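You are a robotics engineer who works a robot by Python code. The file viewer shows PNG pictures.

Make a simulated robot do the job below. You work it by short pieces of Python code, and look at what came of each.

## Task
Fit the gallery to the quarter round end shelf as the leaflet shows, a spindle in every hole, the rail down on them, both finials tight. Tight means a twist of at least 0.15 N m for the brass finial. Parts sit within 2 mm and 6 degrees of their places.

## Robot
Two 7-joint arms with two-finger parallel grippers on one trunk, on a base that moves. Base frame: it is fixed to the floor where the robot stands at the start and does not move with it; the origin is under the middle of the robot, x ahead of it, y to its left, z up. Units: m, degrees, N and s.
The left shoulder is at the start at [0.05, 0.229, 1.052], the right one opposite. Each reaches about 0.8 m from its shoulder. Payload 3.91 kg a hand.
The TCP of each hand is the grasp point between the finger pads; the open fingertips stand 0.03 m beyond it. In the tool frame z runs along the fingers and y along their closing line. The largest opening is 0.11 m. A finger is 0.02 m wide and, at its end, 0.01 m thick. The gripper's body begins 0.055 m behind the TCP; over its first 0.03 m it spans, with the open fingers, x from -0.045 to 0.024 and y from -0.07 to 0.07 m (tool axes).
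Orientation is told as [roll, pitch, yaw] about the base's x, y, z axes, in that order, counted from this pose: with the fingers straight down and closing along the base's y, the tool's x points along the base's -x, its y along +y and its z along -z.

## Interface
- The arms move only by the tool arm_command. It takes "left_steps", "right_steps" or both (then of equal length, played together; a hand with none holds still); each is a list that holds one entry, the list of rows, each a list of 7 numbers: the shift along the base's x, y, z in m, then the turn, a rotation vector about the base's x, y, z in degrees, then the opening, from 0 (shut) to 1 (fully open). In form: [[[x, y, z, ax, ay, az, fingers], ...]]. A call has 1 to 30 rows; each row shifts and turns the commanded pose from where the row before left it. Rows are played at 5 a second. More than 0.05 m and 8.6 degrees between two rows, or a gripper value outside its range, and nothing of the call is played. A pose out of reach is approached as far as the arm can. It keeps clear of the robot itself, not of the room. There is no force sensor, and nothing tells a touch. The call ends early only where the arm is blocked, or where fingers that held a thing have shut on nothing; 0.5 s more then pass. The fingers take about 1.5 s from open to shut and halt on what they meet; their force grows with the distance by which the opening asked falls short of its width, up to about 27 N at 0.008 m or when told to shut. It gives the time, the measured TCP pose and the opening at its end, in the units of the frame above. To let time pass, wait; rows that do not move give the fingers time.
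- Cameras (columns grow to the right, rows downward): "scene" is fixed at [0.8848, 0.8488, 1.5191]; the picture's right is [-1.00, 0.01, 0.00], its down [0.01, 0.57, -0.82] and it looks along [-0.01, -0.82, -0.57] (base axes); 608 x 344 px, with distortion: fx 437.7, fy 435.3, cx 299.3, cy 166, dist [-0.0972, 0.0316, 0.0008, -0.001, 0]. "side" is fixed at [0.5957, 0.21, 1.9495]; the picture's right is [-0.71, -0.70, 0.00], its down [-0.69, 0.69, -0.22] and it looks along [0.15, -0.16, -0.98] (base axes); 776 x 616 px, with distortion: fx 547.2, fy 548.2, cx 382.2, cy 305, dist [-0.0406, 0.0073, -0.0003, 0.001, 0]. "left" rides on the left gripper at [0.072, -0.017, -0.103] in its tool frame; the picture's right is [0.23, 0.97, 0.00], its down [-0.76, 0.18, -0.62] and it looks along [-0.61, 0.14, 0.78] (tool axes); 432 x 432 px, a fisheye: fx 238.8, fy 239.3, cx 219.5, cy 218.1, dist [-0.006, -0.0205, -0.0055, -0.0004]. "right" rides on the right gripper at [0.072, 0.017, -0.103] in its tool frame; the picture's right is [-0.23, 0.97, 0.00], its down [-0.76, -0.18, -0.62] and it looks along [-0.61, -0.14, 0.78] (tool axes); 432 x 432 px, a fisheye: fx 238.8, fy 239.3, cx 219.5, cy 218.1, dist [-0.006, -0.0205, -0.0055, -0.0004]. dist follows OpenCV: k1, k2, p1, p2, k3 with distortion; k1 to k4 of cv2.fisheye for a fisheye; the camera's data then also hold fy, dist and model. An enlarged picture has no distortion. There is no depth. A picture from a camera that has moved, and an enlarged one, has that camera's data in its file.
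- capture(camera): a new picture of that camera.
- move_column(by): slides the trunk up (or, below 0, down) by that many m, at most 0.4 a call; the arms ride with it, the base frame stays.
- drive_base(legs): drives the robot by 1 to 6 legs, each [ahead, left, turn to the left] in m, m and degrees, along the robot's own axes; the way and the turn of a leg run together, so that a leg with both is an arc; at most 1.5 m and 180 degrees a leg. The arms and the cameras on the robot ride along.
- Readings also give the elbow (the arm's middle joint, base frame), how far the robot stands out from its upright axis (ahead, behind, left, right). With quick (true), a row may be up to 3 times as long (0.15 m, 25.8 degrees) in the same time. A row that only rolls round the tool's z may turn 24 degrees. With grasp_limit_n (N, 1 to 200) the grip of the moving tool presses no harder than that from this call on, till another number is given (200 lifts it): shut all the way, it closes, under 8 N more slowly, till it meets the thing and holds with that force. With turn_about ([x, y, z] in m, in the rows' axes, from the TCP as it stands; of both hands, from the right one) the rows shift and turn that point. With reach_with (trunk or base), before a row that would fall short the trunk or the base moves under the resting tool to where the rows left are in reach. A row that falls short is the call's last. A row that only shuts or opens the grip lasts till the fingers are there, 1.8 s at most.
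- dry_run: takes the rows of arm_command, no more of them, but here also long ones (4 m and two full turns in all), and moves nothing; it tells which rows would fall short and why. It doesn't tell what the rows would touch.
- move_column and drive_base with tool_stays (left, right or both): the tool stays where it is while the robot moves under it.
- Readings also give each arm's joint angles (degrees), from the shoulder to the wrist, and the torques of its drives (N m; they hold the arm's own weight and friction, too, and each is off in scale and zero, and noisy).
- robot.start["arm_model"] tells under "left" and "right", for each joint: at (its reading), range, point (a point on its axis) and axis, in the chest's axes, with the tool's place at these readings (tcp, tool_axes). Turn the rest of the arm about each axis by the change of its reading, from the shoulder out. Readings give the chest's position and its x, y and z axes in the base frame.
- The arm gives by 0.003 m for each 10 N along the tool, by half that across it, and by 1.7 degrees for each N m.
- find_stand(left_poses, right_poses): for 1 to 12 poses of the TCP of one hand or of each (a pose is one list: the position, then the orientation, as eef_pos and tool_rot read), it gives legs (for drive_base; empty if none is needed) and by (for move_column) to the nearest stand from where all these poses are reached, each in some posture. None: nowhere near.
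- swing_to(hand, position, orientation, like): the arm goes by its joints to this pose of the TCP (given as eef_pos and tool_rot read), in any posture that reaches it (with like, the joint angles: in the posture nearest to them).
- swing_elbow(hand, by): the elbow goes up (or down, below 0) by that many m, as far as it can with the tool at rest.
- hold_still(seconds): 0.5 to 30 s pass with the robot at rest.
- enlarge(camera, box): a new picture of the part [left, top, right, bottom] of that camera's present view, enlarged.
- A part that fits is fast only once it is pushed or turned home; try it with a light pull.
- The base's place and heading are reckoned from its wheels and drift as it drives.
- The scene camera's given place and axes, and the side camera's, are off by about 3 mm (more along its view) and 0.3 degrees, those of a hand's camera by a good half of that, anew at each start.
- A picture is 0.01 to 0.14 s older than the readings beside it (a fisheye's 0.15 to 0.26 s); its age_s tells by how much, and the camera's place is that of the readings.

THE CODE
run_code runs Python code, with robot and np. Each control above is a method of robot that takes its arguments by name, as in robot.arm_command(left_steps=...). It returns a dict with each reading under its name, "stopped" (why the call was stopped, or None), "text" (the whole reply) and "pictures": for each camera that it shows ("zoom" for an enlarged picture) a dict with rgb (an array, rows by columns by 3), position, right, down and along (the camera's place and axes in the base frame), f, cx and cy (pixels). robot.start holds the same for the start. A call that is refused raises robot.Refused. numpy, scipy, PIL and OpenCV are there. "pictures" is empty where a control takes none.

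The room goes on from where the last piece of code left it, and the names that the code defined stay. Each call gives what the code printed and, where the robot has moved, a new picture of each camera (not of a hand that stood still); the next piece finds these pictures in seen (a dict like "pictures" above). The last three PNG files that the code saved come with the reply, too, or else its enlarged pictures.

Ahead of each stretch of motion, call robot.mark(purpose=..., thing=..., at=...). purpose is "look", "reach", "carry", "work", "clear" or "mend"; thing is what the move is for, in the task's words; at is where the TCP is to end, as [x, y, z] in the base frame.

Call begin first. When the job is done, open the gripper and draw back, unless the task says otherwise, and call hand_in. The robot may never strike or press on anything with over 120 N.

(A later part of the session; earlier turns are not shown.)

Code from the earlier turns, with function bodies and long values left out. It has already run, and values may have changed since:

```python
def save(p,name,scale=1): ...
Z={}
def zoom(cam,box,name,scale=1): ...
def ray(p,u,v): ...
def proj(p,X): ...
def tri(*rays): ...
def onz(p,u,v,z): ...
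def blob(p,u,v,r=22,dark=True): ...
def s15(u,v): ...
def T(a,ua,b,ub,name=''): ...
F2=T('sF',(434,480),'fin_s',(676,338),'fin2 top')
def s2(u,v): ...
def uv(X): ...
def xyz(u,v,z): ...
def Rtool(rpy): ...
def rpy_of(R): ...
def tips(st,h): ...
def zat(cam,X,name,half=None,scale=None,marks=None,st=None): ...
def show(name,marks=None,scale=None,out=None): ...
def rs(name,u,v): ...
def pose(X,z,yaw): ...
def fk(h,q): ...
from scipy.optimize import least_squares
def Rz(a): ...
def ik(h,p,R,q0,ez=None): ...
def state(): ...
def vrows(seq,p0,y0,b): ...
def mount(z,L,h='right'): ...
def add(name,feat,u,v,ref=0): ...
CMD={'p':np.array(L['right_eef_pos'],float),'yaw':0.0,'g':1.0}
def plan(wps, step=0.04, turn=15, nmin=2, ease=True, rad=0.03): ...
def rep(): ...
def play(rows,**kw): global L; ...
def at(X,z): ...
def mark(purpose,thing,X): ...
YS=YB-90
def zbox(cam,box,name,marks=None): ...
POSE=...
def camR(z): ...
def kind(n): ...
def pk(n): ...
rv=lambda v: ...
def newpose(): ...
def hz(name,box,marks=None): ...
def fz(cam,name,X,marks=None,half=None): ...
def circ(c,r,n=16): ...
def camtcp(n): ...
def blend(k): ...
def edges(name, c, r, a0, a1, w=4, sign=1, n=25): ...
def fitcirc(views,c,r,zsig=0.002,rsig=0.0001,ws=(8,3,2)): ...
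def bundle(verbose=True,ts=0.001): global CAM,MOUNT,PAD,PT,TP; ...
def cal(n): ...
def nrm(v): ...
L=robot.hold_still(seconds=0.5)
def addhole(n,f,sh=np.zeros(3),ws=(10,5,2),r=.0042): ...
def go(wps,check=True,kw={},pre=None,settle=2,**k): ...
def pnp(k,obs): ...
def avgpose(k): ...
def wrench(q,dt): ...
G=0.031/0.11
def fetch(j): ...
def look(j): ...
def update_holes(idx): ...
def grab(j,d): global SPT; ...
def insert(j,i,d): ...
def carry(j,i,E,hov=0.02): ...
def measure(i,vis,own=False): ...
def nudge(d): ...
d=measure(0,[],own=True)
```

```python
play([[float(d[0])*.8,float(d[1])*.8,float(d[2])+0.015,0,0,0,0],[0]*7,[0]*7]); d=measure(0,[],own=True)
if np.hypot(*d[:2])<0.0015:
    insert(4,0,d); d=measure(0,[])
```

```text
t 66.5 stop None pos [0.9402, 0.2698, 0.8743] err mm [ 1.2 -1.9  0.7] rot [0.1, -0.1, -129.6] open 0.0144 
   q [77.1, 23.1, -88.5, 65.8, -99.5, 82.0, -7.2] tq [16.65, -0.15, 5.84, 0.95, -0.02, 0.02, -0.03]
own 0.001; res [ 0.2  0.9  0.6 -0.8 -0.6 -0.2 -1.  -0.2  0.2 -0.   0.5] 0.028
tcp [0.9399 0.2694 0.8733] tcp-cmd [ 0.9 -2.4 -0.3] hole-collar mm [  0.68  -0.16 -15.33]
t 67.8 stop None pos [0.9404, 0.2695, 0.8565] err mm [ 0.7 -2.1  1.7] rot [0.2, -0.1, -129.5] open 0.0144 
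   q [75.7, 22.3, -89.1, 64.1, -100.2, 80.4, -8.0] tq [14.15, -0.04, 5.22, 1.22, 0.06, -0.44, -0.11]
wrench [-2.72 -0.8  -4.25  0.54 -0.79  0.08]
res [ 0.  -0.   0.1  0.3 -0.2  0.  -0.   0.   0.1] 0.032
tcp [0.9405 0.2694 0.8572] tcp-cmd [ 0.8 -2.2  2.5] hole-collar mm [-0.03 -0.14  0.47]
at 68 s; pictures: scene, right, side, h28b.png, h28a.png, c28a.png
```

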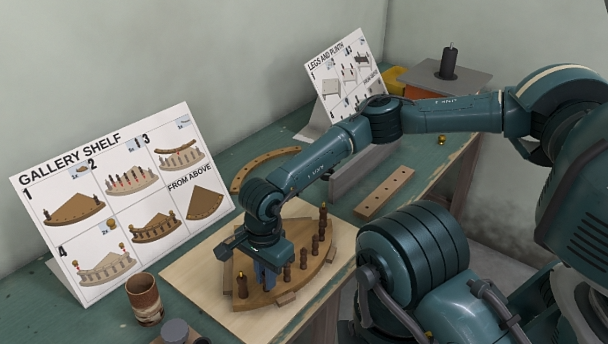

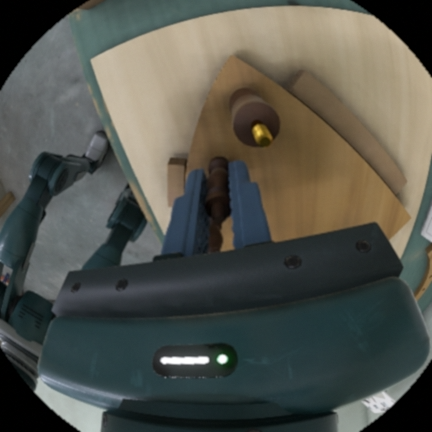

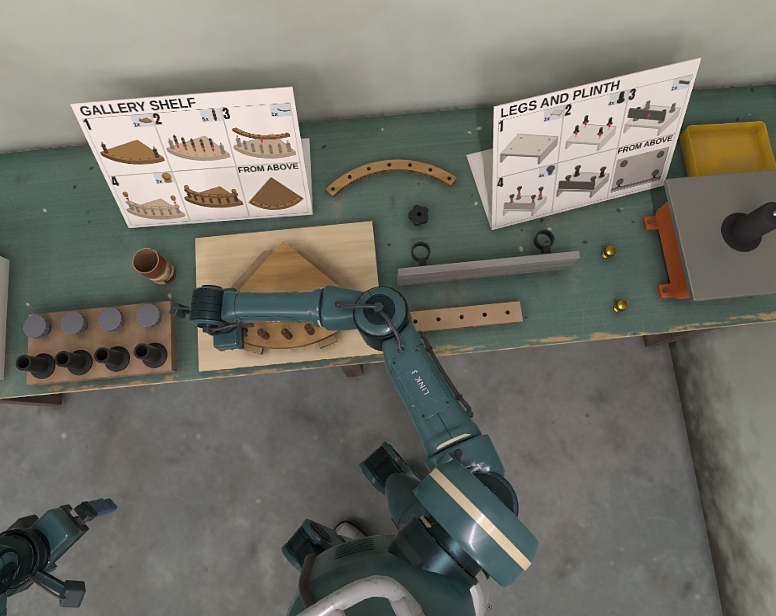

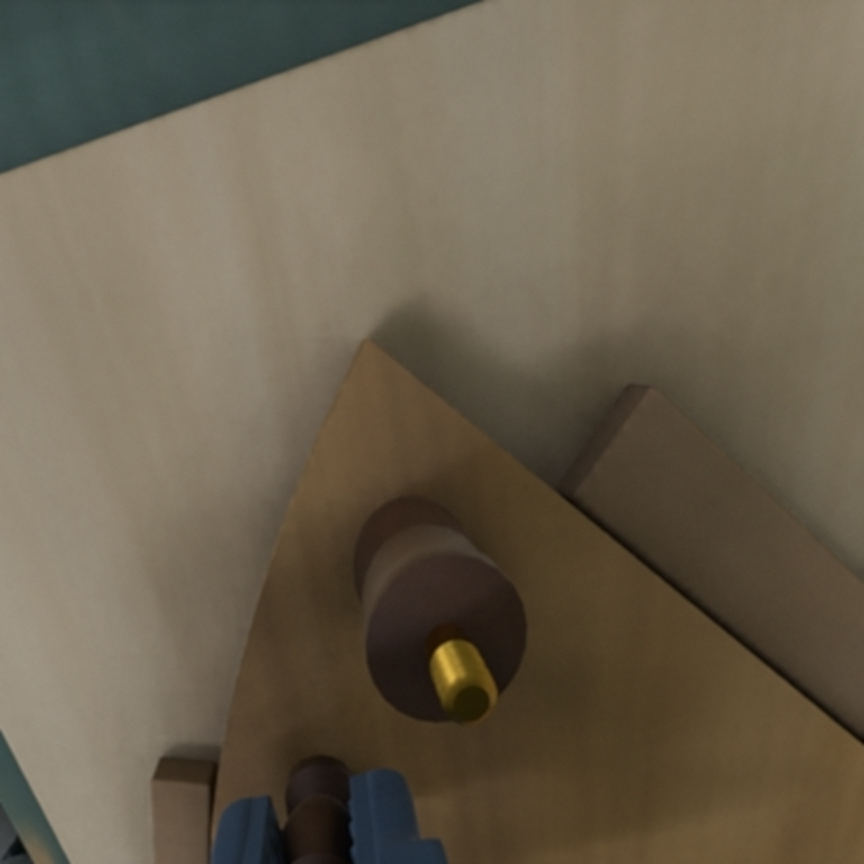

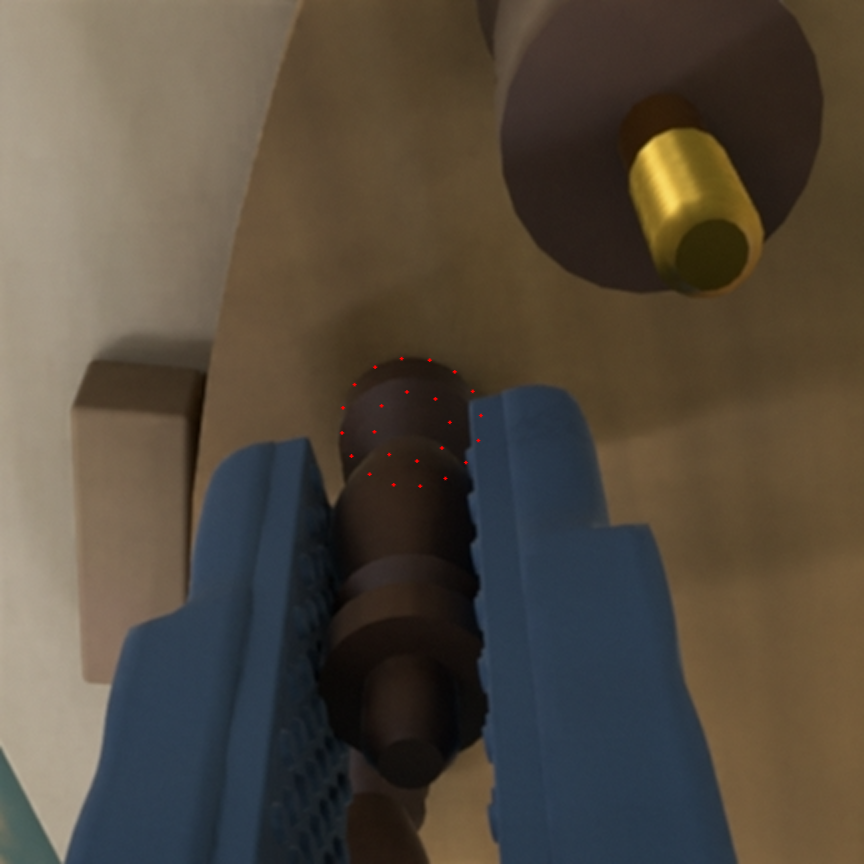

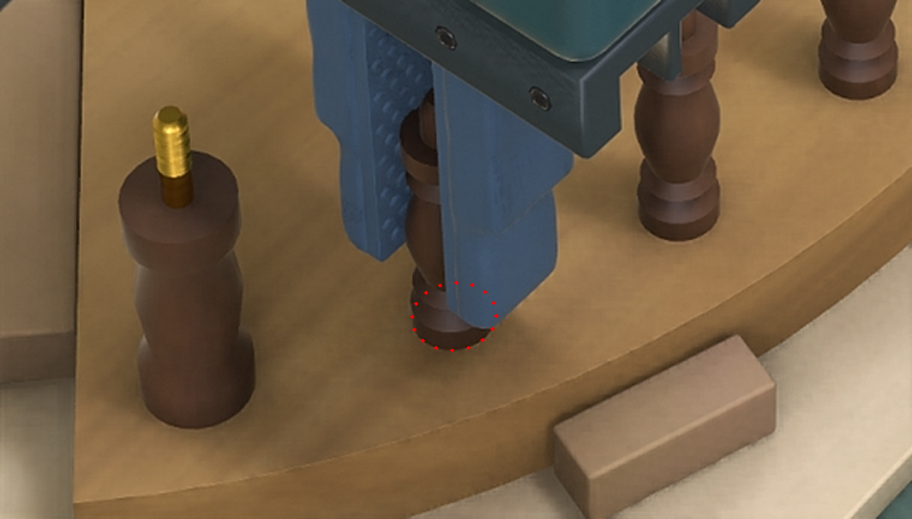

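```python
zbox('side',[270,400,560,616],'legs')
pS=seen['side']
for n,px,z in [('knee',(386,441),0.48),('knee2',(359,466),0.48),('thigh',(415,476),0.7),('hip',(440,478),0.85)]: print(n,uv(onz(pS,*px,z)))
print(L['robot x, y, heading'],uv(np.array(L['chest position'])))
B2=np.array([0.083,-0.154,0])
p0=CMD['p']
def vr(seq,p=None,y=None):
    rows=[];p=CMD['p'].copy() if p is None else p;y=CMD['yaw'] if y is None else y
    for X,yaw in seq:
        t=X-B2; rows.append([*map(float,t-p),0,0,float(yaw-y),.3]); p=t;y=yaw
    return rows
seq=[(at(p0,0.96)+B2,YS),(xyz(.79,.53,.95),YS),(at(PT['r3'],.88),YS),(at(PT['r3'],.809),YS),(at(PT['r3'],.94),YS),(xyz(.72,.55,.95),YS+20),(at(PT['h2'],.95),YS+180),(at(PT['h2'],.885),YS+180),(at(PT['h2'],.95),YS+180)]
print(robot.dry_run(right_steps=[vr(seq)])['text'])
seq+=[(at(F2,.95),-40),(at(F2,.82),-40),(at(F2,.95),-40),(at(PT['tA'],.95),40),(at(PT['tA'],.9),40)]
print(robot.dry_run(right_steps=[vr(seq)])['text'])
print(robot.dry_run(left_steps=[[[-0.15,0.08,-0.1,0,0,0,1]]])['text'])
print([ (f,PT[f]) for f in ('r0','r3','r6','tA','tB','pA','pB','ts3')])
```

```text
knee [0.2898 0.5354 0.48  ]
knee2 [0.2339 0.6114 0.48  ]
thigh [0.2141 0.4806 0.7   ]
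hip [0.2188 0.4403 0.85  ]
[0.3773, 0.4138, -0.2] [0.0247 0.5573 1.1746]
every row is in reach
right hand would fall short: row 10, 11, 12, 13 (row 10: joint 4 at its end (1 is at the shoulder); short by 0.496 m and 63.0 degrees; another posture of the arm reaches the last pose; with reach_with the robot looks for a place from which the rows are in reach)
every row is in reach
[('r0', array([ 1.0459, -0.091 ,  0.791 ])), ('r3', array([ 0.9969, -0.2237,  0.791 ])), ('r6', array([ 0.8753, -0.296 ,  0.791 ])), ('tA', array([0.9862, 0.2835, 0.8804])), ('tB', array([0.8166, 0.0783, 0.8804])), ('pA', array([0.9863, 0.2841, 0.8595])), ('pB', array([0.8163, 0.0783, 0.8594])), ('ts3', array([ 0.9192, -0.2416,  0.7791]))]
at 68 s; pictures: scene, side, legs.png
```

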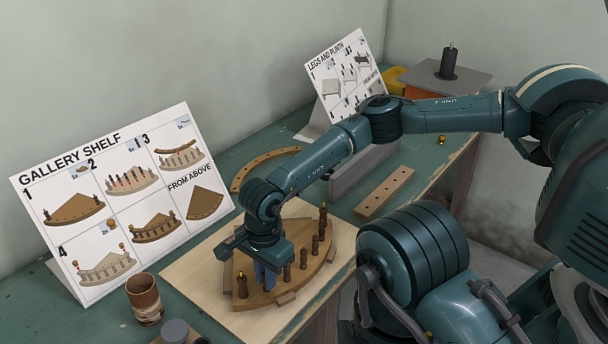

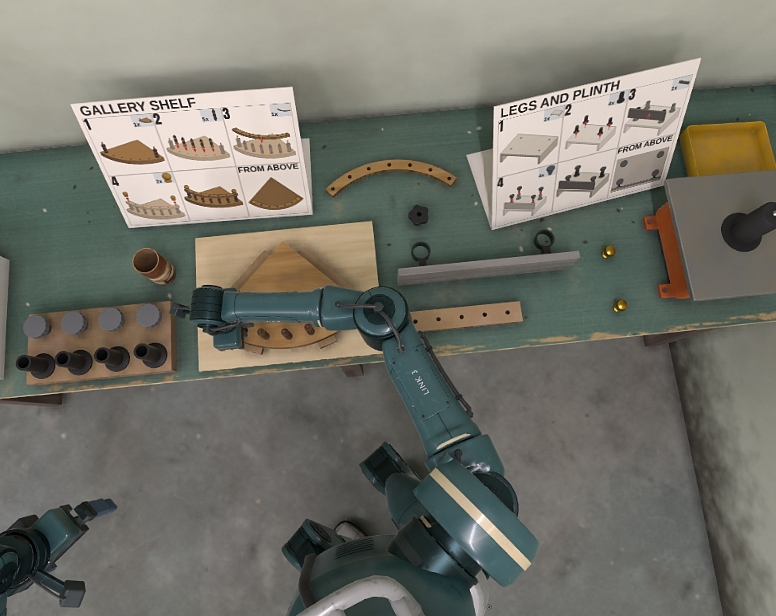

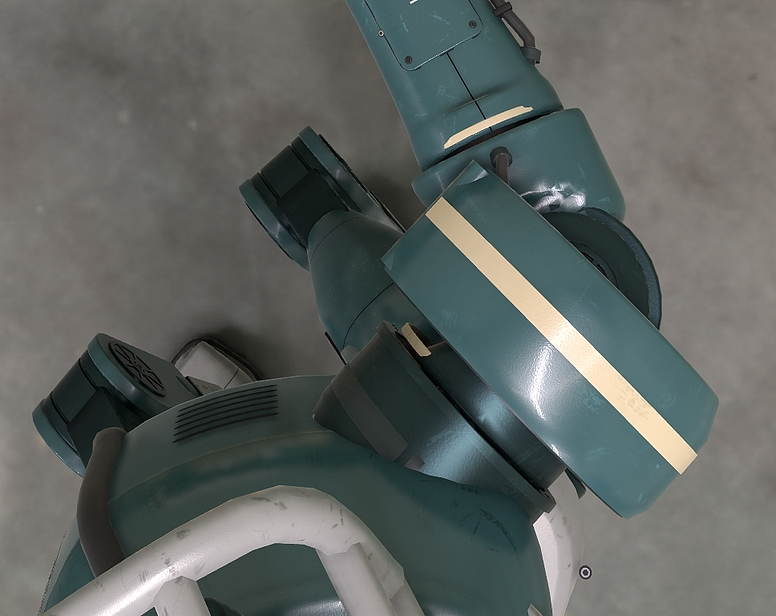

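```python
p0=CMD['p'].copy()
mark('clear','fifth spindle',at(p0,0.96))
play([[0,0,0,0,0,0,G]])
GR=0.05/0.11
rows=plan([(at(p0,0.92),YS,G),(at(p0,0.96),YS,0.04/0.11)],step=0.025)
w=np.array(rows)[:,2]; w=w/w.sum()
lrows=[[float(-0.15*x),float(0.08*x),float(-0.1*x),0,0,0,1] for x in w]
print(len(rows),max(np.linalg.norm(np.array(lrows)[:,:3],axis=1)))
L=robot.arm_command(right_steps=[rows],left_steps=[lrows]); CMD['p']=at(p0,0.96); CMD['g']=rows[-1][6]; rep(); print(L['left_eef_pos'])
assert not L['stopped']
b0=np.array(L['chest position'])
mark('reach','rail',at(PT['r3'],0.811))
L=robot.drive_base(legs=[[0.083,-0.154,0]]); print(L['text'])
```

```text
t 68.5 stop None pos [0.9412, 0.2707, 0.8545] err mm [ 1.5 -0.9 -0.3] rot [0.2, -0.2, -129.5] open 0.0314 
   q [75.5, 22.2, -89.1, 63.9, -100.3, 80.2, -7.9] tq [16.21, 0.73, 5.71, 1.44, 0.01, 0.02, 0.01]
6 0.04578572819956671
t 70.2 stop None pos [0.9403, 0.2704, 0.9602] err mm [ 0.6 -1.2  0.2] rot [-0.1, -0.2, -129.6] open 0.0405 
   q [85.6, 24.8, -86.8, 69.8, -94.2, 90.0, -5.6] tq [15.86, 0.29, 6.42, 0.07, -0.02, 0.03, 0.0]
[0.6561, 0.7195, 1.0113]
clock: 72.5
left_eef_pos: [0.7384, 0.5636, 1.0105]
left_tool_rot: [0.0, -0.1, -0.1]
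left_opening: 0.11
left_joint angles: [82.8, 86.1, -76.0, 140.1, 94.9, -94.7, 54.1]
left_joint torques: [4.22, 1.56, 4.55, 0.81, 0.03, -0.16, -0.12]
left_elbow: [0.5483, 0.7932, 1.1782]
right_eef_pos: [1.0206, 0.1132, 0.9609]
right_tool_rot: [-0.1, -0.2, -129.7]
right_opening: 0.0405
right_joint angles: [85.5, 24.8, -86.8, 69.8, -94.2, 90.0, -5.6]
right_joint torques: [16.35, -0.24, 6.06, 0.36, -0.02, 0.03, -0.02]
right_elbow: [0.7962, -0.0834, 1.1539]
trunk travel left (down, up): [-0.394, 0.109]
robot x, y, heading: [0.454, 0.2586, -0.2]
stands out: [0.651, 0.295, 0.599, 0.405]
chest position: [0.4564, 0.2571, 1.1738]
chest axes: [[1.0, -0.0015, -0.0002], [0.0015, 1.0, 0.0002], [0.0002, -0.0002, 1.0]]
at 72 s; pictures: scene, right, left, side
```

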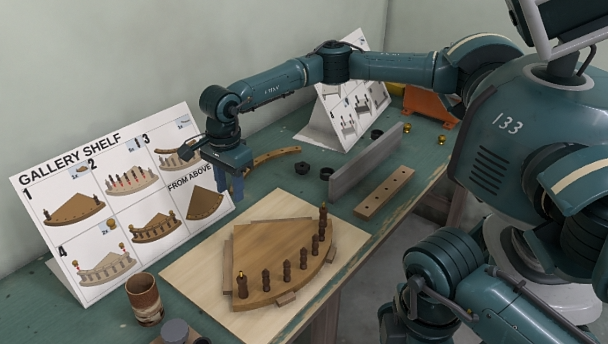

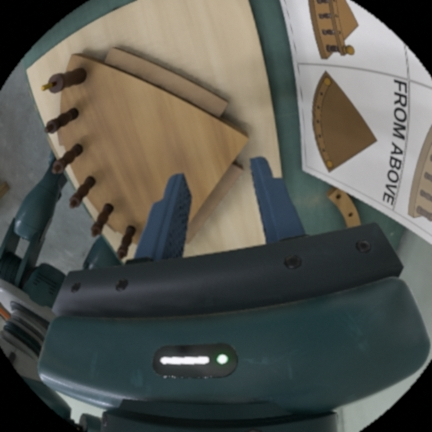

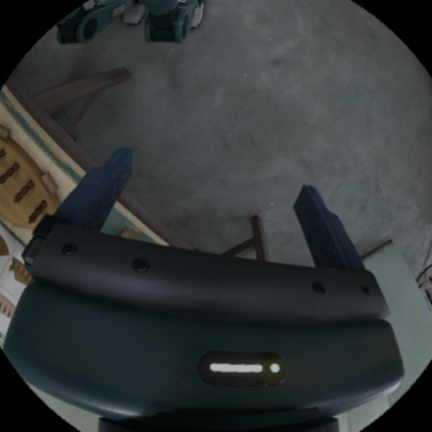

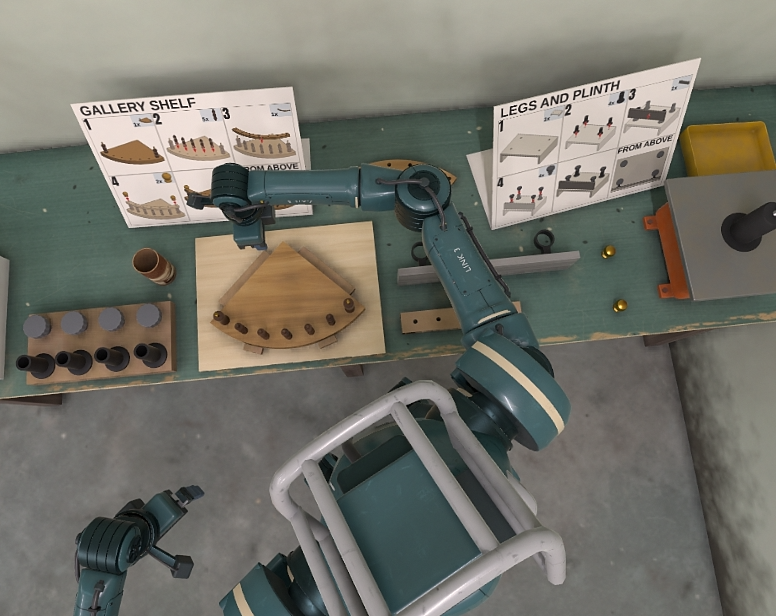

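```python
CMD['p']=CMD['p']+np.array([0.0807,-0.1569,0])
r3=PT['r3']; GR=0.046/0.11
go([(xyz(.79,.52,.94),YS,GR),(at(r3,.90),YS,GR),(at(r3,.845),YS,GR)],rad=0.05)
k=newpose(); RHm=np.array([PT['r%d'%i] for i in range(7)])
hz('h%da'%k,[120,30,300,210],marks=RHm); avgpose(k)
fz('scene','c%da'%k,at(r3,.80),marks=np.r_[RHm,tips(L,'right')],half=50)
fz('side','s%da'%k,at(PT['h2'],.86),half=80,marks=[at(PT['h%d'%i],.8697) for i in range(5)]+[PT['tA'],PT['tB']])
print(k)
```

```text
t 75.5 stop None pos [0.9983, -0.2258, 0.8431] err mm [ 1.4 -2.1 -1.9] rot [-0.2, -0.2, -129.5] open 0.0464 
   q [71.8, 50.0, -85.1, 48.4, -92.7, 75.8, -52.3] tq [13.74, 2.82, 4.58, 0.42, -0.03, -0.1, 0.07]
29
at 76 s; pictures: scene, right, side, h29a.png, c29a.png, s29a.png
```

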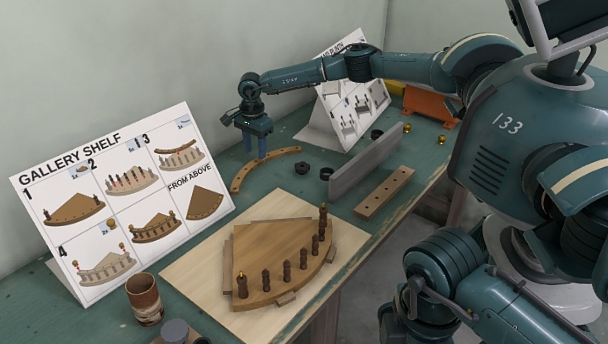

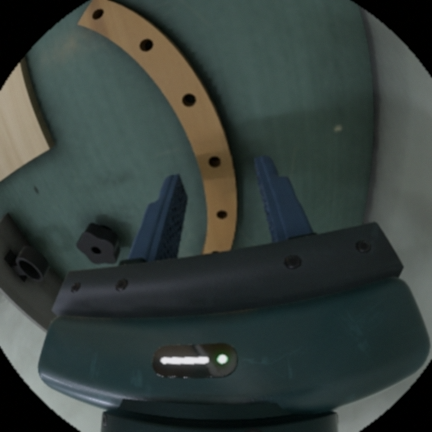

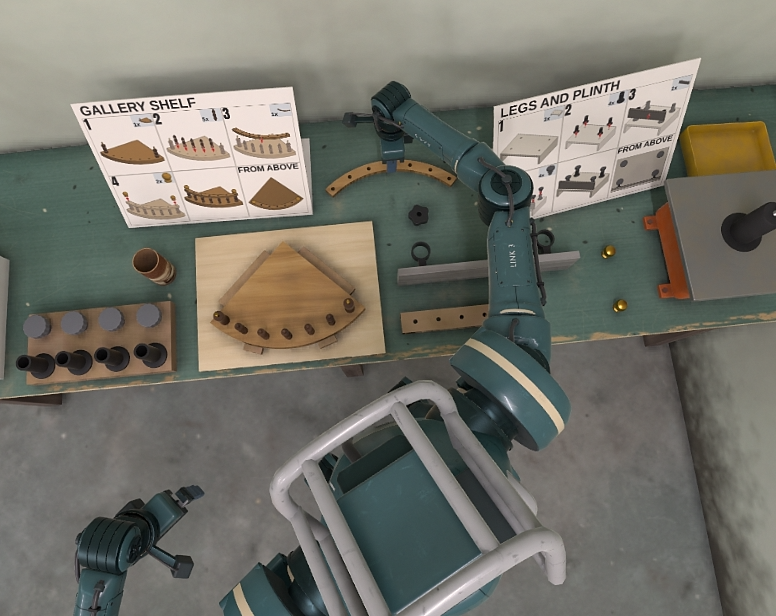

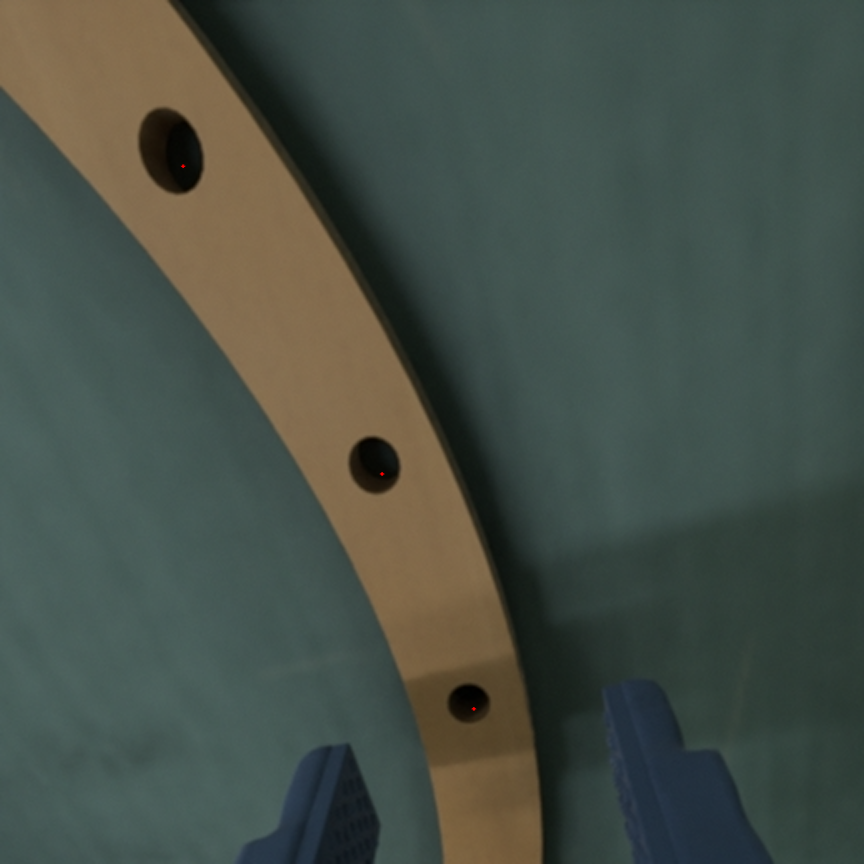

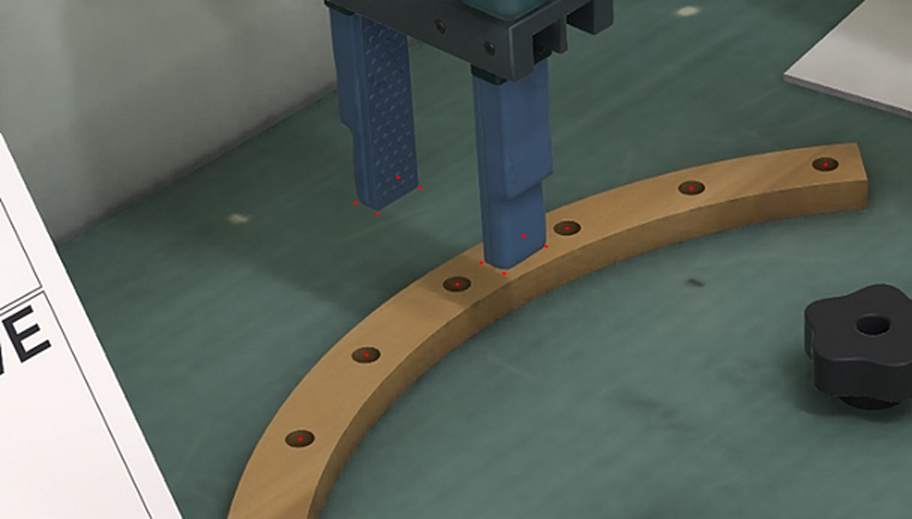

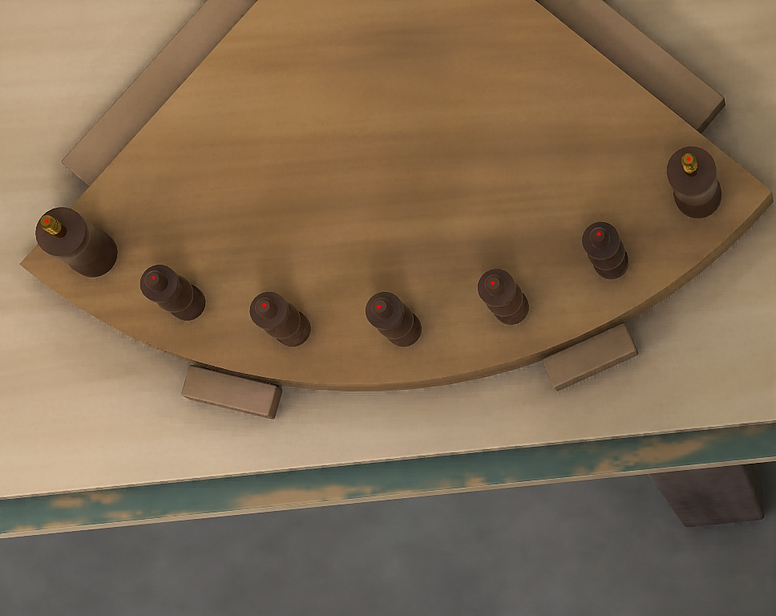

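```python
def pnp(k,obs,ts=0.002,rs=(.08,.08,.2)):
    key='h%d'%k; p0,R_=POSE[key][0],Rtool(POSE[key][1])
    def f(x):
        p=p0+x[:3];R=rv(x[3:])@R_; r=[]
        for n,X,q in obs:
            z=Z[n]; c=(R@MOUNT[1]).T@(X-p-R@MOUNT[0]); r+=[(z['f']*c[0]/c[2]+z['cx']-q[0])/.4,(z['f']*c[1]/c[2]+z['cy']-q[1])/.4]
        return np.r_[r,x[:3]/ts,x[3:]/np.radians(rs)]
    s=least_squares(f,np.zeros(6),x_scale=1e-3); TP[key]=(p0+s.x[:3],rv(s.x[3:])@R_); print('pnp res',s.fun.round(1))
def railpnp(k,views):
    obs=[]
    for n,ids in views:
        cal(n)
        for i in ids:
            c,r,e=fitcirc([(n,0,345)],RHm[i],.0043,zsig=1e-6,rsig=2e-4,ws=(10,5,2)); print(n,i,((c-RHm[i])*1000).round(1),round(r*1000,2),round(e,3)); obs.append((n,RHm[i],proj(Z[n],c)))
    pnp(k,obs); p,R=TP['h%d'%k]; print('tcp',p,rpy_of(R),'-cmd',((p-CMD['p'])*1000).round(1),'r3 in tool',(R.T@(RHm[3]-p)*1000).round(1)); return p,R
hz('h29b',[150,80,300,230])
p,R=railpnp(29,[('h29a',[1,2,3]),('h29b',[2,3,4])])
ch=RHm[6]-RHm[0]; YR=np.degrees(np.arctan2(ch[1],ch[0])); print(YR)
```

```text
h29a 1 [0.4 1.4 0. ] 4.51 0.02
h29a 2 [0.3 1.3 0. ] 4.47 0.029
h29a 3 [0.4 1.2 0. ] 4.42 0.012
h29b 2 [0.3 1.3 0. ] 4.52 0.021
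h29b 3 [0.4 1.2 0. ] 4.49 0.026
h29b 4 [0.4 1.2 0. ] 4.45 0.007
pnp res [-0.   0.3  0.2 -0.1 -0.2  0.   0.2 -0.4 -0.3  0.2  0.1  0.2 -0.2 -0.6 -0.1 -0.2  0.1 -0.3]
tcp [ 0.9978 -0.2275  0.8423] [  -0.2472   -0.2226 -129.568 ] -cmd [ 0.9 -3.9 -2.7] r3 in tool [ 2.6 -3.  51.4]
-129.75278302849574
at 76 s; pictures: h29b.png
```

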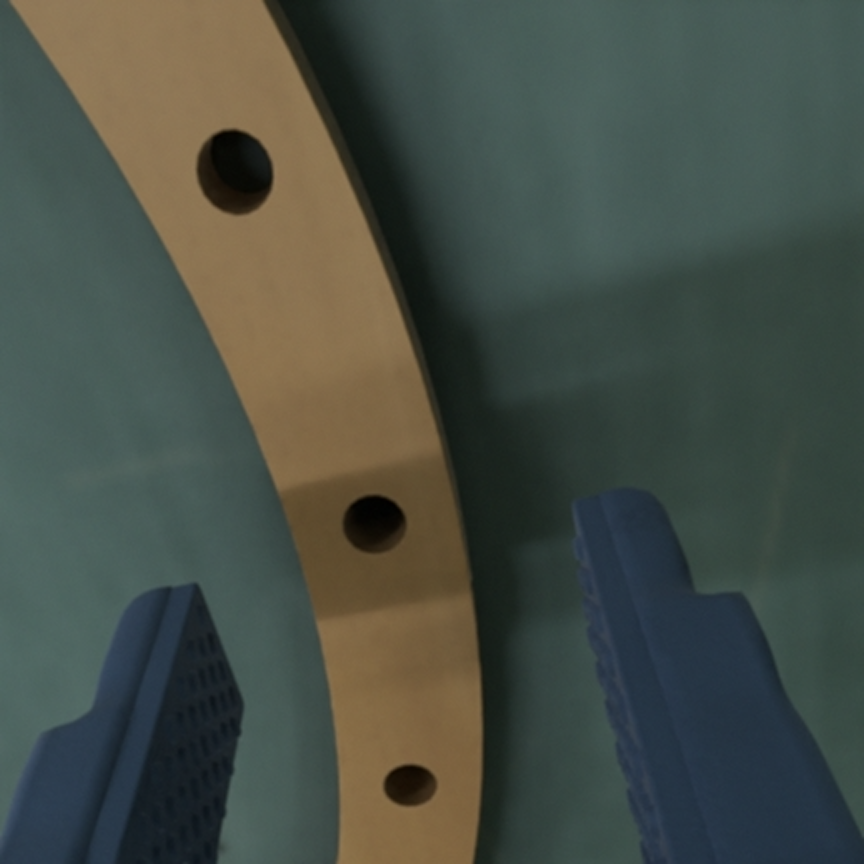

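```python
d=RHm[3]+[0,0,0.0195]-p; d[:2]*=0.85
go([(CMD['p']+[d[0],d[1],-0.015],YS-0.15,GR),(CMD['p']+d,YS-0.15,0.036/0.11)],step=0.015,rad=0.008)
k=newpose(); hz('h%da'%k,[120,20,310,210]); avgpose(k); hz('h%db'%k,[150,90,300,240])
p,R=railpnp(k,[('h%da'%k,[1,2,3]),('h%db'%k,[2,3])])
fz('scene','c%da'%k,at(r3,.80),half=40)
```

```text
t 76.8 stop None pos [0.9973, -0.2223, 0.8132] err mm [ 1.2 -1.9  0.1] rot [-0.2, -0.2, -129.5] open 0.0366 
   q [68.9, 47.9, -85.1, 45.5, -92.5, 72.7, -53.2] tq [13.32, 3.29, 4.83, 0.28, 0.0, -0.02, 0.05]
h30a 1 [-0.  1.  0.] 4.52 0.012
h30a 2 [0. 1. 0.] 4.47 0.022
h30a 3 [0.2 0.9 0. ] 4.42 0.009
h30b 2 [0.  0.9 0. ] 4.54 0.017
h30b 3 [0.1 0.9 0. ] 4.51 0.025
pnp res [-0.1  0.1  0.3 -0.1 -0.1  0.2  0.2 -0.2 -0.3  0.1 -0.1 -0.4  0.  -0.1  0.  -0.5]
tcp [ 0.997  -0.2237  0.8129] [  -0.1803   -0.2919 -129.5577] -cmd [ 0.9 -3.3 -0.3] r3 in tool [ 0.  -0.  21.9]
at 77 s; pictures: scene, right, side, h30a.png, h30b.png, c30a.png
```

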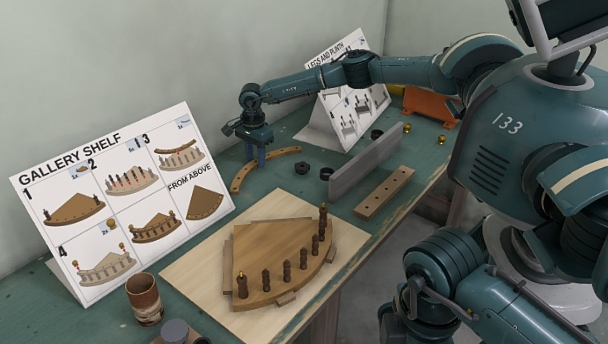

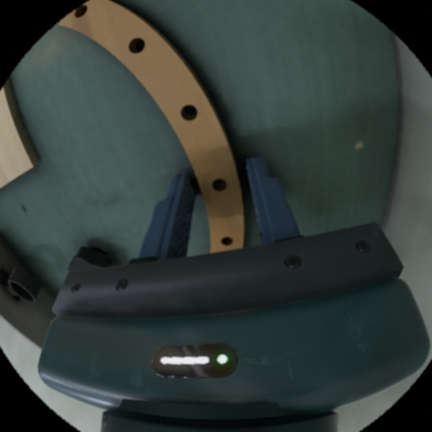

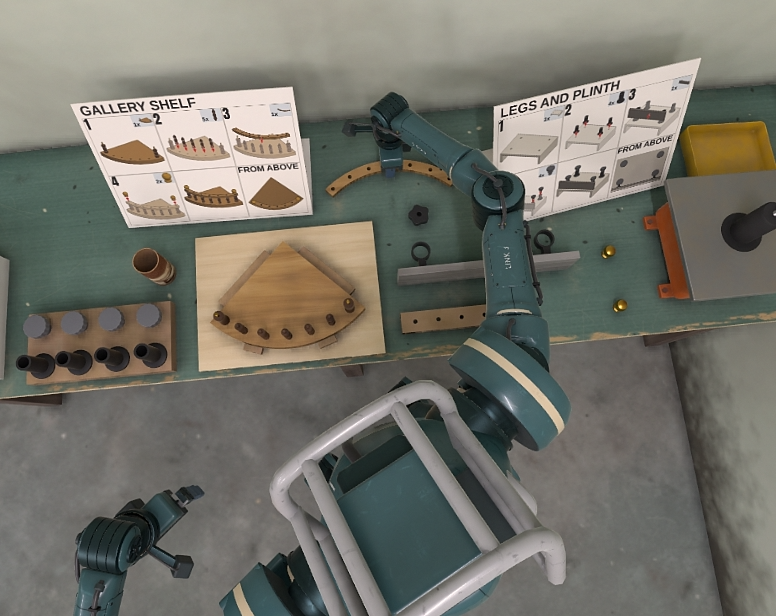

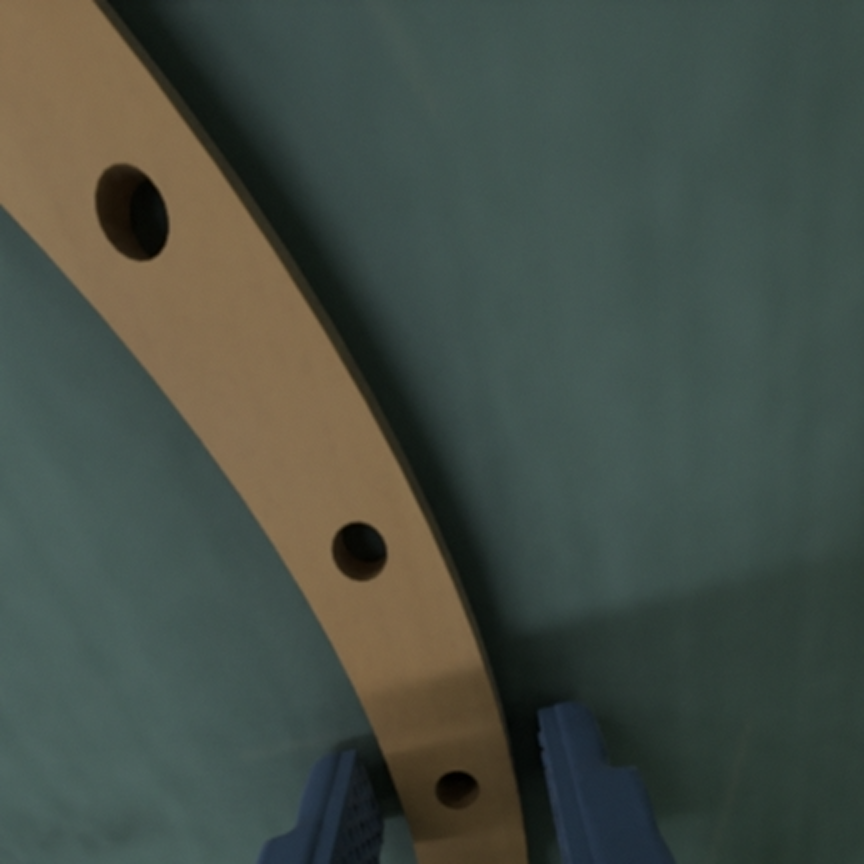

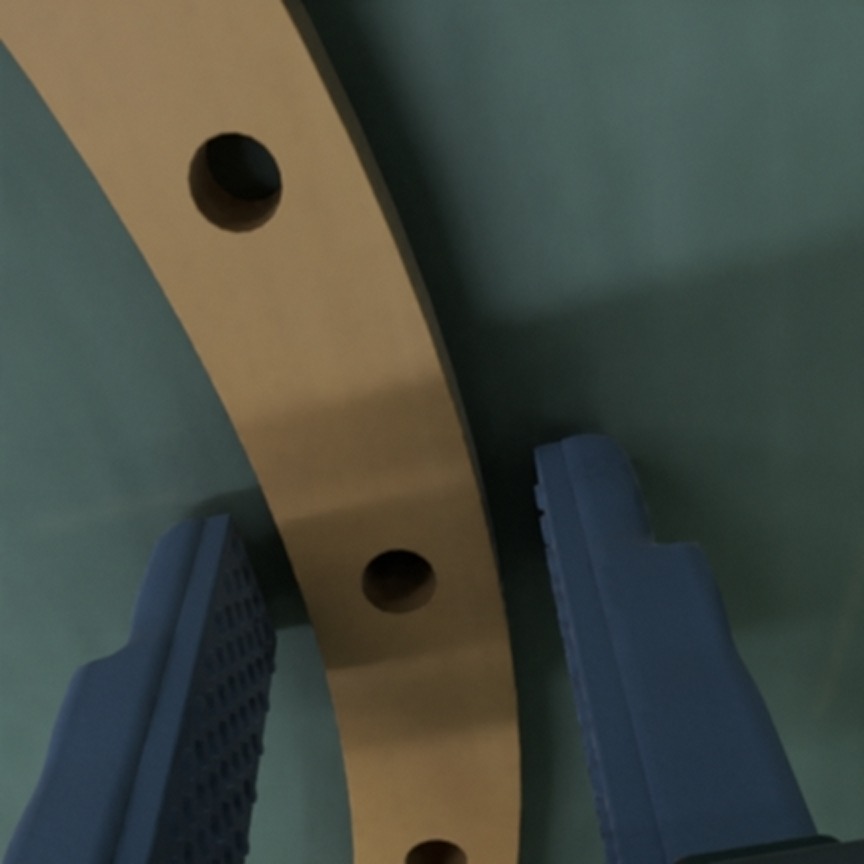

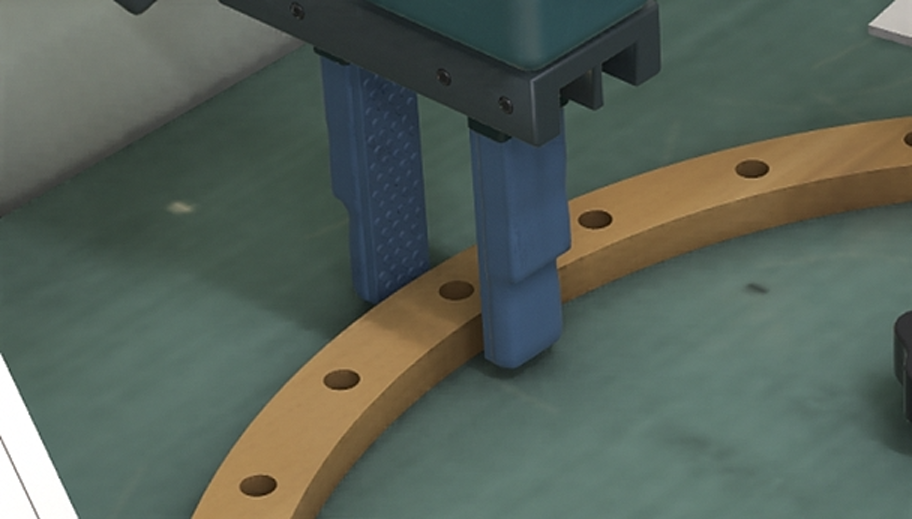

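```python
play([[0,0,-0.0022,0,0,0,0.03/0.11],[0]*7])
assert 0.018<L['right_opening']<0.026
p0=CMD['p'].copy(); y0=CMD['yaw']; E=np.array([0.001,-0.002,-0.0005]); h2=PT['h2']
mark('carry','rail',at(h2,0.891))
wps=[(at(p0,0.935),y0,0),(xyz(.78,.48,.94),y0+12,0),(at(h2,.94)-E,y0+180.2,0),(at(h2,.92)-E,y0+180.2,0)]
rows=plan(wps,rad=0.025,step=0.035); print(len(rows))
a=np.array(rows); m=[np.r_[a[i:i+2,:6].sum(0),0].tolist() for i in range(0,len(a),2)]; t=robot.dry_run(right_steps=[m])['text']; print(t); assert 'every row' in t
# two calls that meet at the top of the lift
go([(at(p0,0.915),y0,0),(xyz(.86,.468,.938),y0,0)],settle=0,step=0.035)
go([(xyz(.78,.48,.94),y0+16,0),(at(h2,.94)-E,y0+180.2,0),(at(h2,.92)-E,y0+180.2,0)],rad=0.015,step=0.04)
k=newpose(); hz('h%da'%k,[120,20,310,210]); avgpose(k)
fz('scene','c%da'%k,at(PT['h2'],.87)+[0.03,0,0],half=100)
fz('side','s%da'%k,at(PT['h2'],.86),half=90); print(k)
```

```text
t 77.5 stop None pos [0.9987, -0.2231, 0.8117] err mm [ 2.6 -2.7  0.8] rot [-0.2, -0.2, -129.5] open 0.0241 
   q [68.7, 47.7, -85.1, 45.1, -92.5, 72.5, -53.3] tq [12.38, 3.15, 3.77, 0.33, 0.01, 0.02, 0.04]
29
every row is in reach
t 79.4 stop None pos [0.9621, -0.1907, 0.9389] err mm [ 1.3 -2.2  0.9] rot [-0.1, -0.2, -129.5] open 0.0241 
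   q [82.0, 62.2, -86.3, 75.0, -92.7, 86.2, -37.7] tq [11.76, 0.97, 6.93, 0.19, 0.11, 0.09, -0.08]
t 84.6 stop None pos [0.8659, 0.2104, 0.9198] err mm [ 1.7 -3.2 -0.7] rot [0.0, -0.1, 50.2] open 0.0241 
   q [82.6, 24.1, -93.0, 103.8, -98.1, 85.7, -150.2] tq [12.57, 0.86, 6.77, 0.62, -0.04, 0.07, -0.03]
31
at 85 s; pictures: scene, right, side, h31a.png, c31a.png, s31a.png
```

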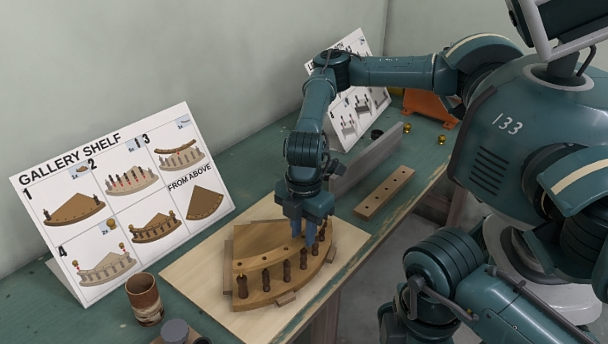

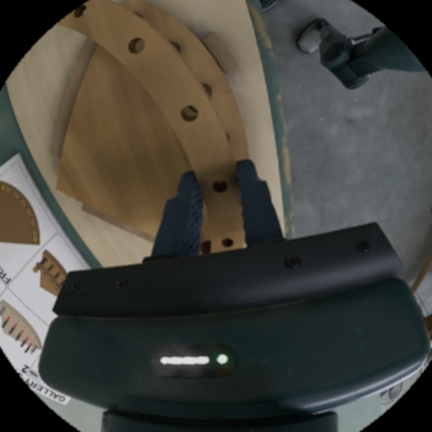

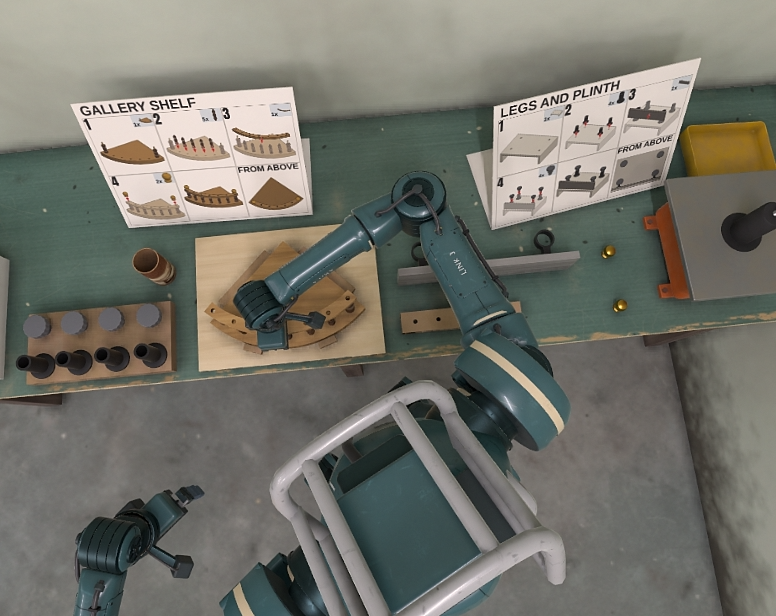

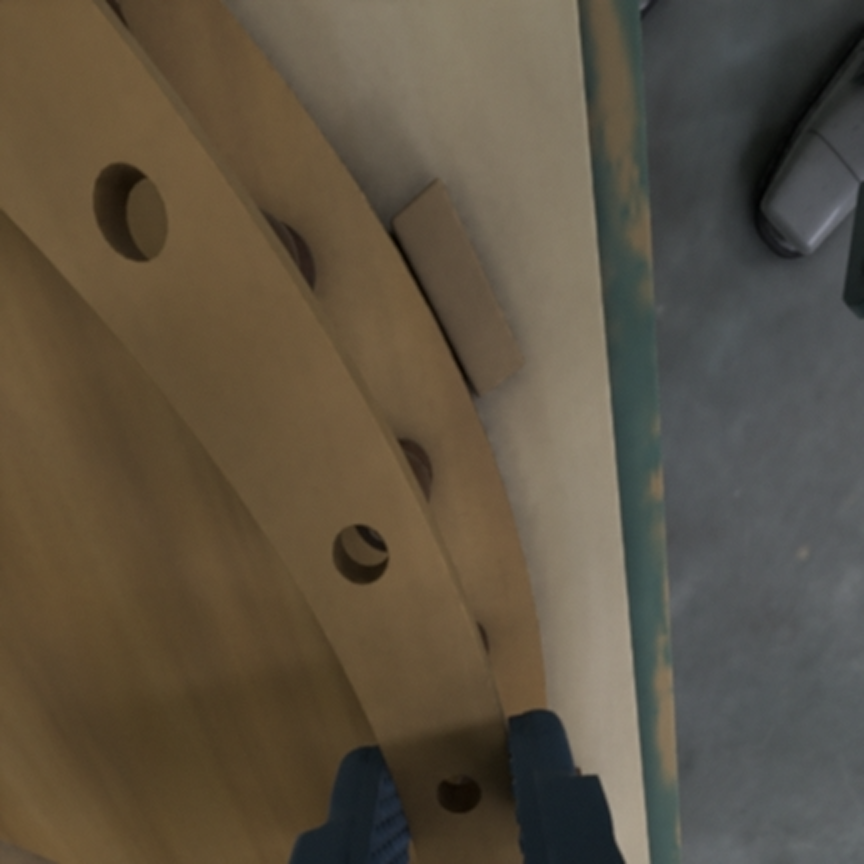

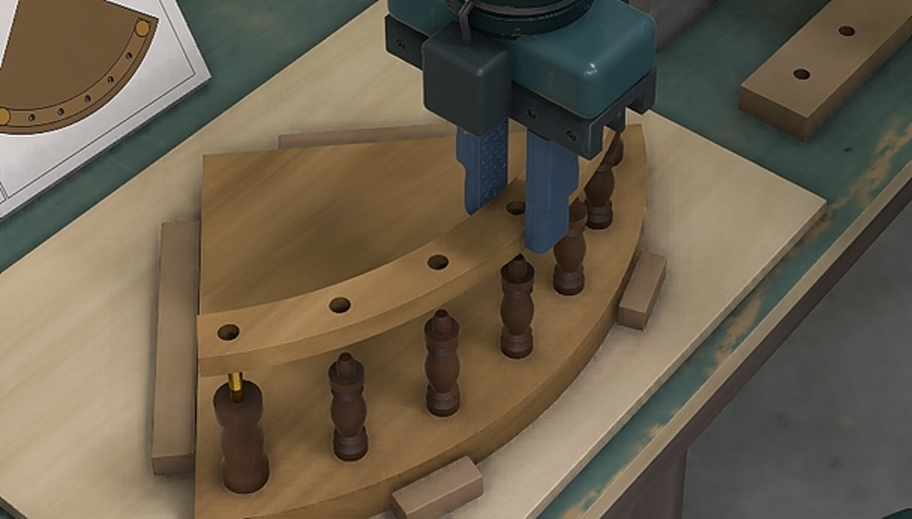

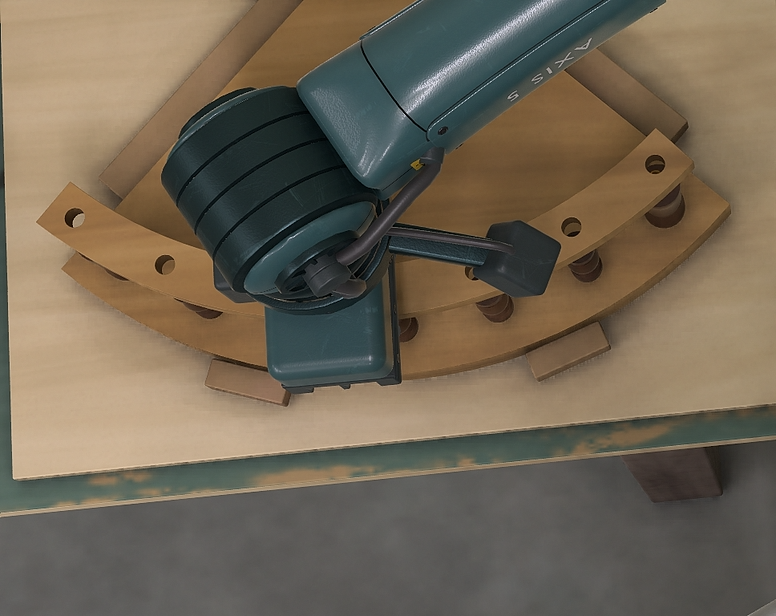

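```python
TG=[]
for f,r0 in [('pB',.0105),('h4',.00775),('h3',.00775),('h2',.00775),('h1',.00775),('h0',.00775),('pA',.0105)]:
    c0=at(PT[f],.8596); dv=proj(Z['s29a'],c0)-proj(Z['s29a'],at(c0,.81)); a=np.degrees(np.arctan2(dv[1],dv[0]))
    c,r,e=fitcirc([('s29a',a-85,a+85)],c0,r0,zsig=1e-6,rsig=3e-4,ws=(3,2,2)); TG.append(c); print(f,((c-c0)*1000).round(2),round(r*1000,2),round(e,3))
TG=np.array(TG)
RM=RHm-RHm[3]; RM[:,2]=0
def rigid2(A,B):
    a=A[:,:2]-A[:,:2].mean(0); b=B[:,:2]-B[:,:2].mean(0); th=np.arctan2((a[:,0]*b[:,1]-a[:,1]*b[:,0]).sum(),(a*b).sum()); R=rv([0,0,th]); return R,B.mean(0)-R@A.mean(0),np.degrees(th)
RG,tG,thG=rigid2(RM,TG); print(thG,tG,((RM@RG.T+tG-TG)*1000).round(2))
def railpose(guess,side=((0,170,370),(1,190,340),(5,140,300),(6,130,300)),scene=(4,5,6)):
    k=newpose(); sa,sb,ca='s%da'%k,'s%db'%k,'c%da'%k
    fz('side',sa,at((TG[6]+TG[5])/2,guess[2]),half=55); fz('side',sb,at((TG[0]+TG[1])/2,guess[2]),half=55); fz('scene',ca,at(TG[5],guess[2]-.005),half=48)
    x=np.zeros(6)
    P=lambda x: RM@(rv(x[3:])@RG).T+guess+x[:3]
    for it,ws in enumerate([(7,4,2),(3,2)]):
        obs=[];X=P(x)
        for i,a0,a1 in side:
            n=sa if i>3 else sb; c,r,e=fitcirc([(n,a0,a1)],X[i],.0045,zsig=1e-6,rsig=3e-5,ws=ws); obs.append((n,i,proj(Z[n],c),e))
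        for i in scene:
            c,r,e=fitcirc([(ca,0,345)],X[i],.0045,zsig=1e-6,rsig=3e-5,ws=ws); obs.append((ca,i,proj(Z[ca],c),e))
        def f(x):
            X=P(x); return np.r_[np.ravel([(proj(Z[n],X[i])-q)/.4 for n,i,q,e in obs]),x[:3]/.004,x[3:5]/np.radians(.4)]
        s=least_squares(f,x,x_scale=1e-3,loss='soft_l1',f_scale=2); x=s.x
    X=P(x); print('res',s.fun.round(1),[round(o[3],2) for o in obs]); print('rot deg',np.degrees(x[3:]).round(2),'mid',X[3]); print('target-hole mm\n',((TG-X)*1000).round(1).T)
    for n in (sa,sb,ca): show(n,np.concatenate([circ(c,.0045,8) for c in X]))
    return X,x
X,x=railpose(np.array(L['right_eef_pos'])+[0,-0.001,-0.0205])
```

```text
pB [ 0.22  0.12 -0.  ] 10.46 0.037
h4 [-0.23  0.52  0.  ] 7.77 0.007
h3 [-0.03 -0.14  0.  ] 7.75 0.032
h2 [-0.13 -0.55  0.  ] 7.77 0.005
h1 [0.03 0.57 0.  ] 7.76 0.005
h0 [0.05 0.63 0.  ] 7.76 0.008
pA [ 0.05  0.   -0.  ] 10.46 0.039
-179.79154142308823 [0.865  0.2115 0.8596] [[-0.06  0.14  0.  ]
 [ 0.18 -0.18 -0.  ]
 [-0.03  0.01 -0.  ]
 [-0.01  0.46 -0.  ]
 [ 0.02 -0.31 -0.  ]
 [-0.06 -0.29 -0.  ]
 [-0.05  0.16  0.  ]]
res [ 0.2  0.  -0.6 -0.1  0.7  0.1 -0.4 -0.1  0.   0.1  0.5 -0.1 -0.5  0.  -0.   0.1 -0.1  0.1  0.3] [np.float64(0.03), np.float64(0.03), np.float64(0.03), np.float64(0.03), np.float64(0.06), np.float64(0.06), np.float64(0.06)]
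rot deg [ 0.02  0.14 -0.27] mid [0.8658 0.2096 0.8987]
target-hole mm
 [[ -0.1  -0.6  -0.6  -0.8  -1.   -1.   -1.1]
 [  1.5   1.8   1.7   1.4   2.3   2.5   2.2]
 [-39.2 -39.2 -39.2 -39.1 -39.1 -39.  -38.9]]
at 85 s; pictures: s32a.png, s32b.png, c32a.png
```

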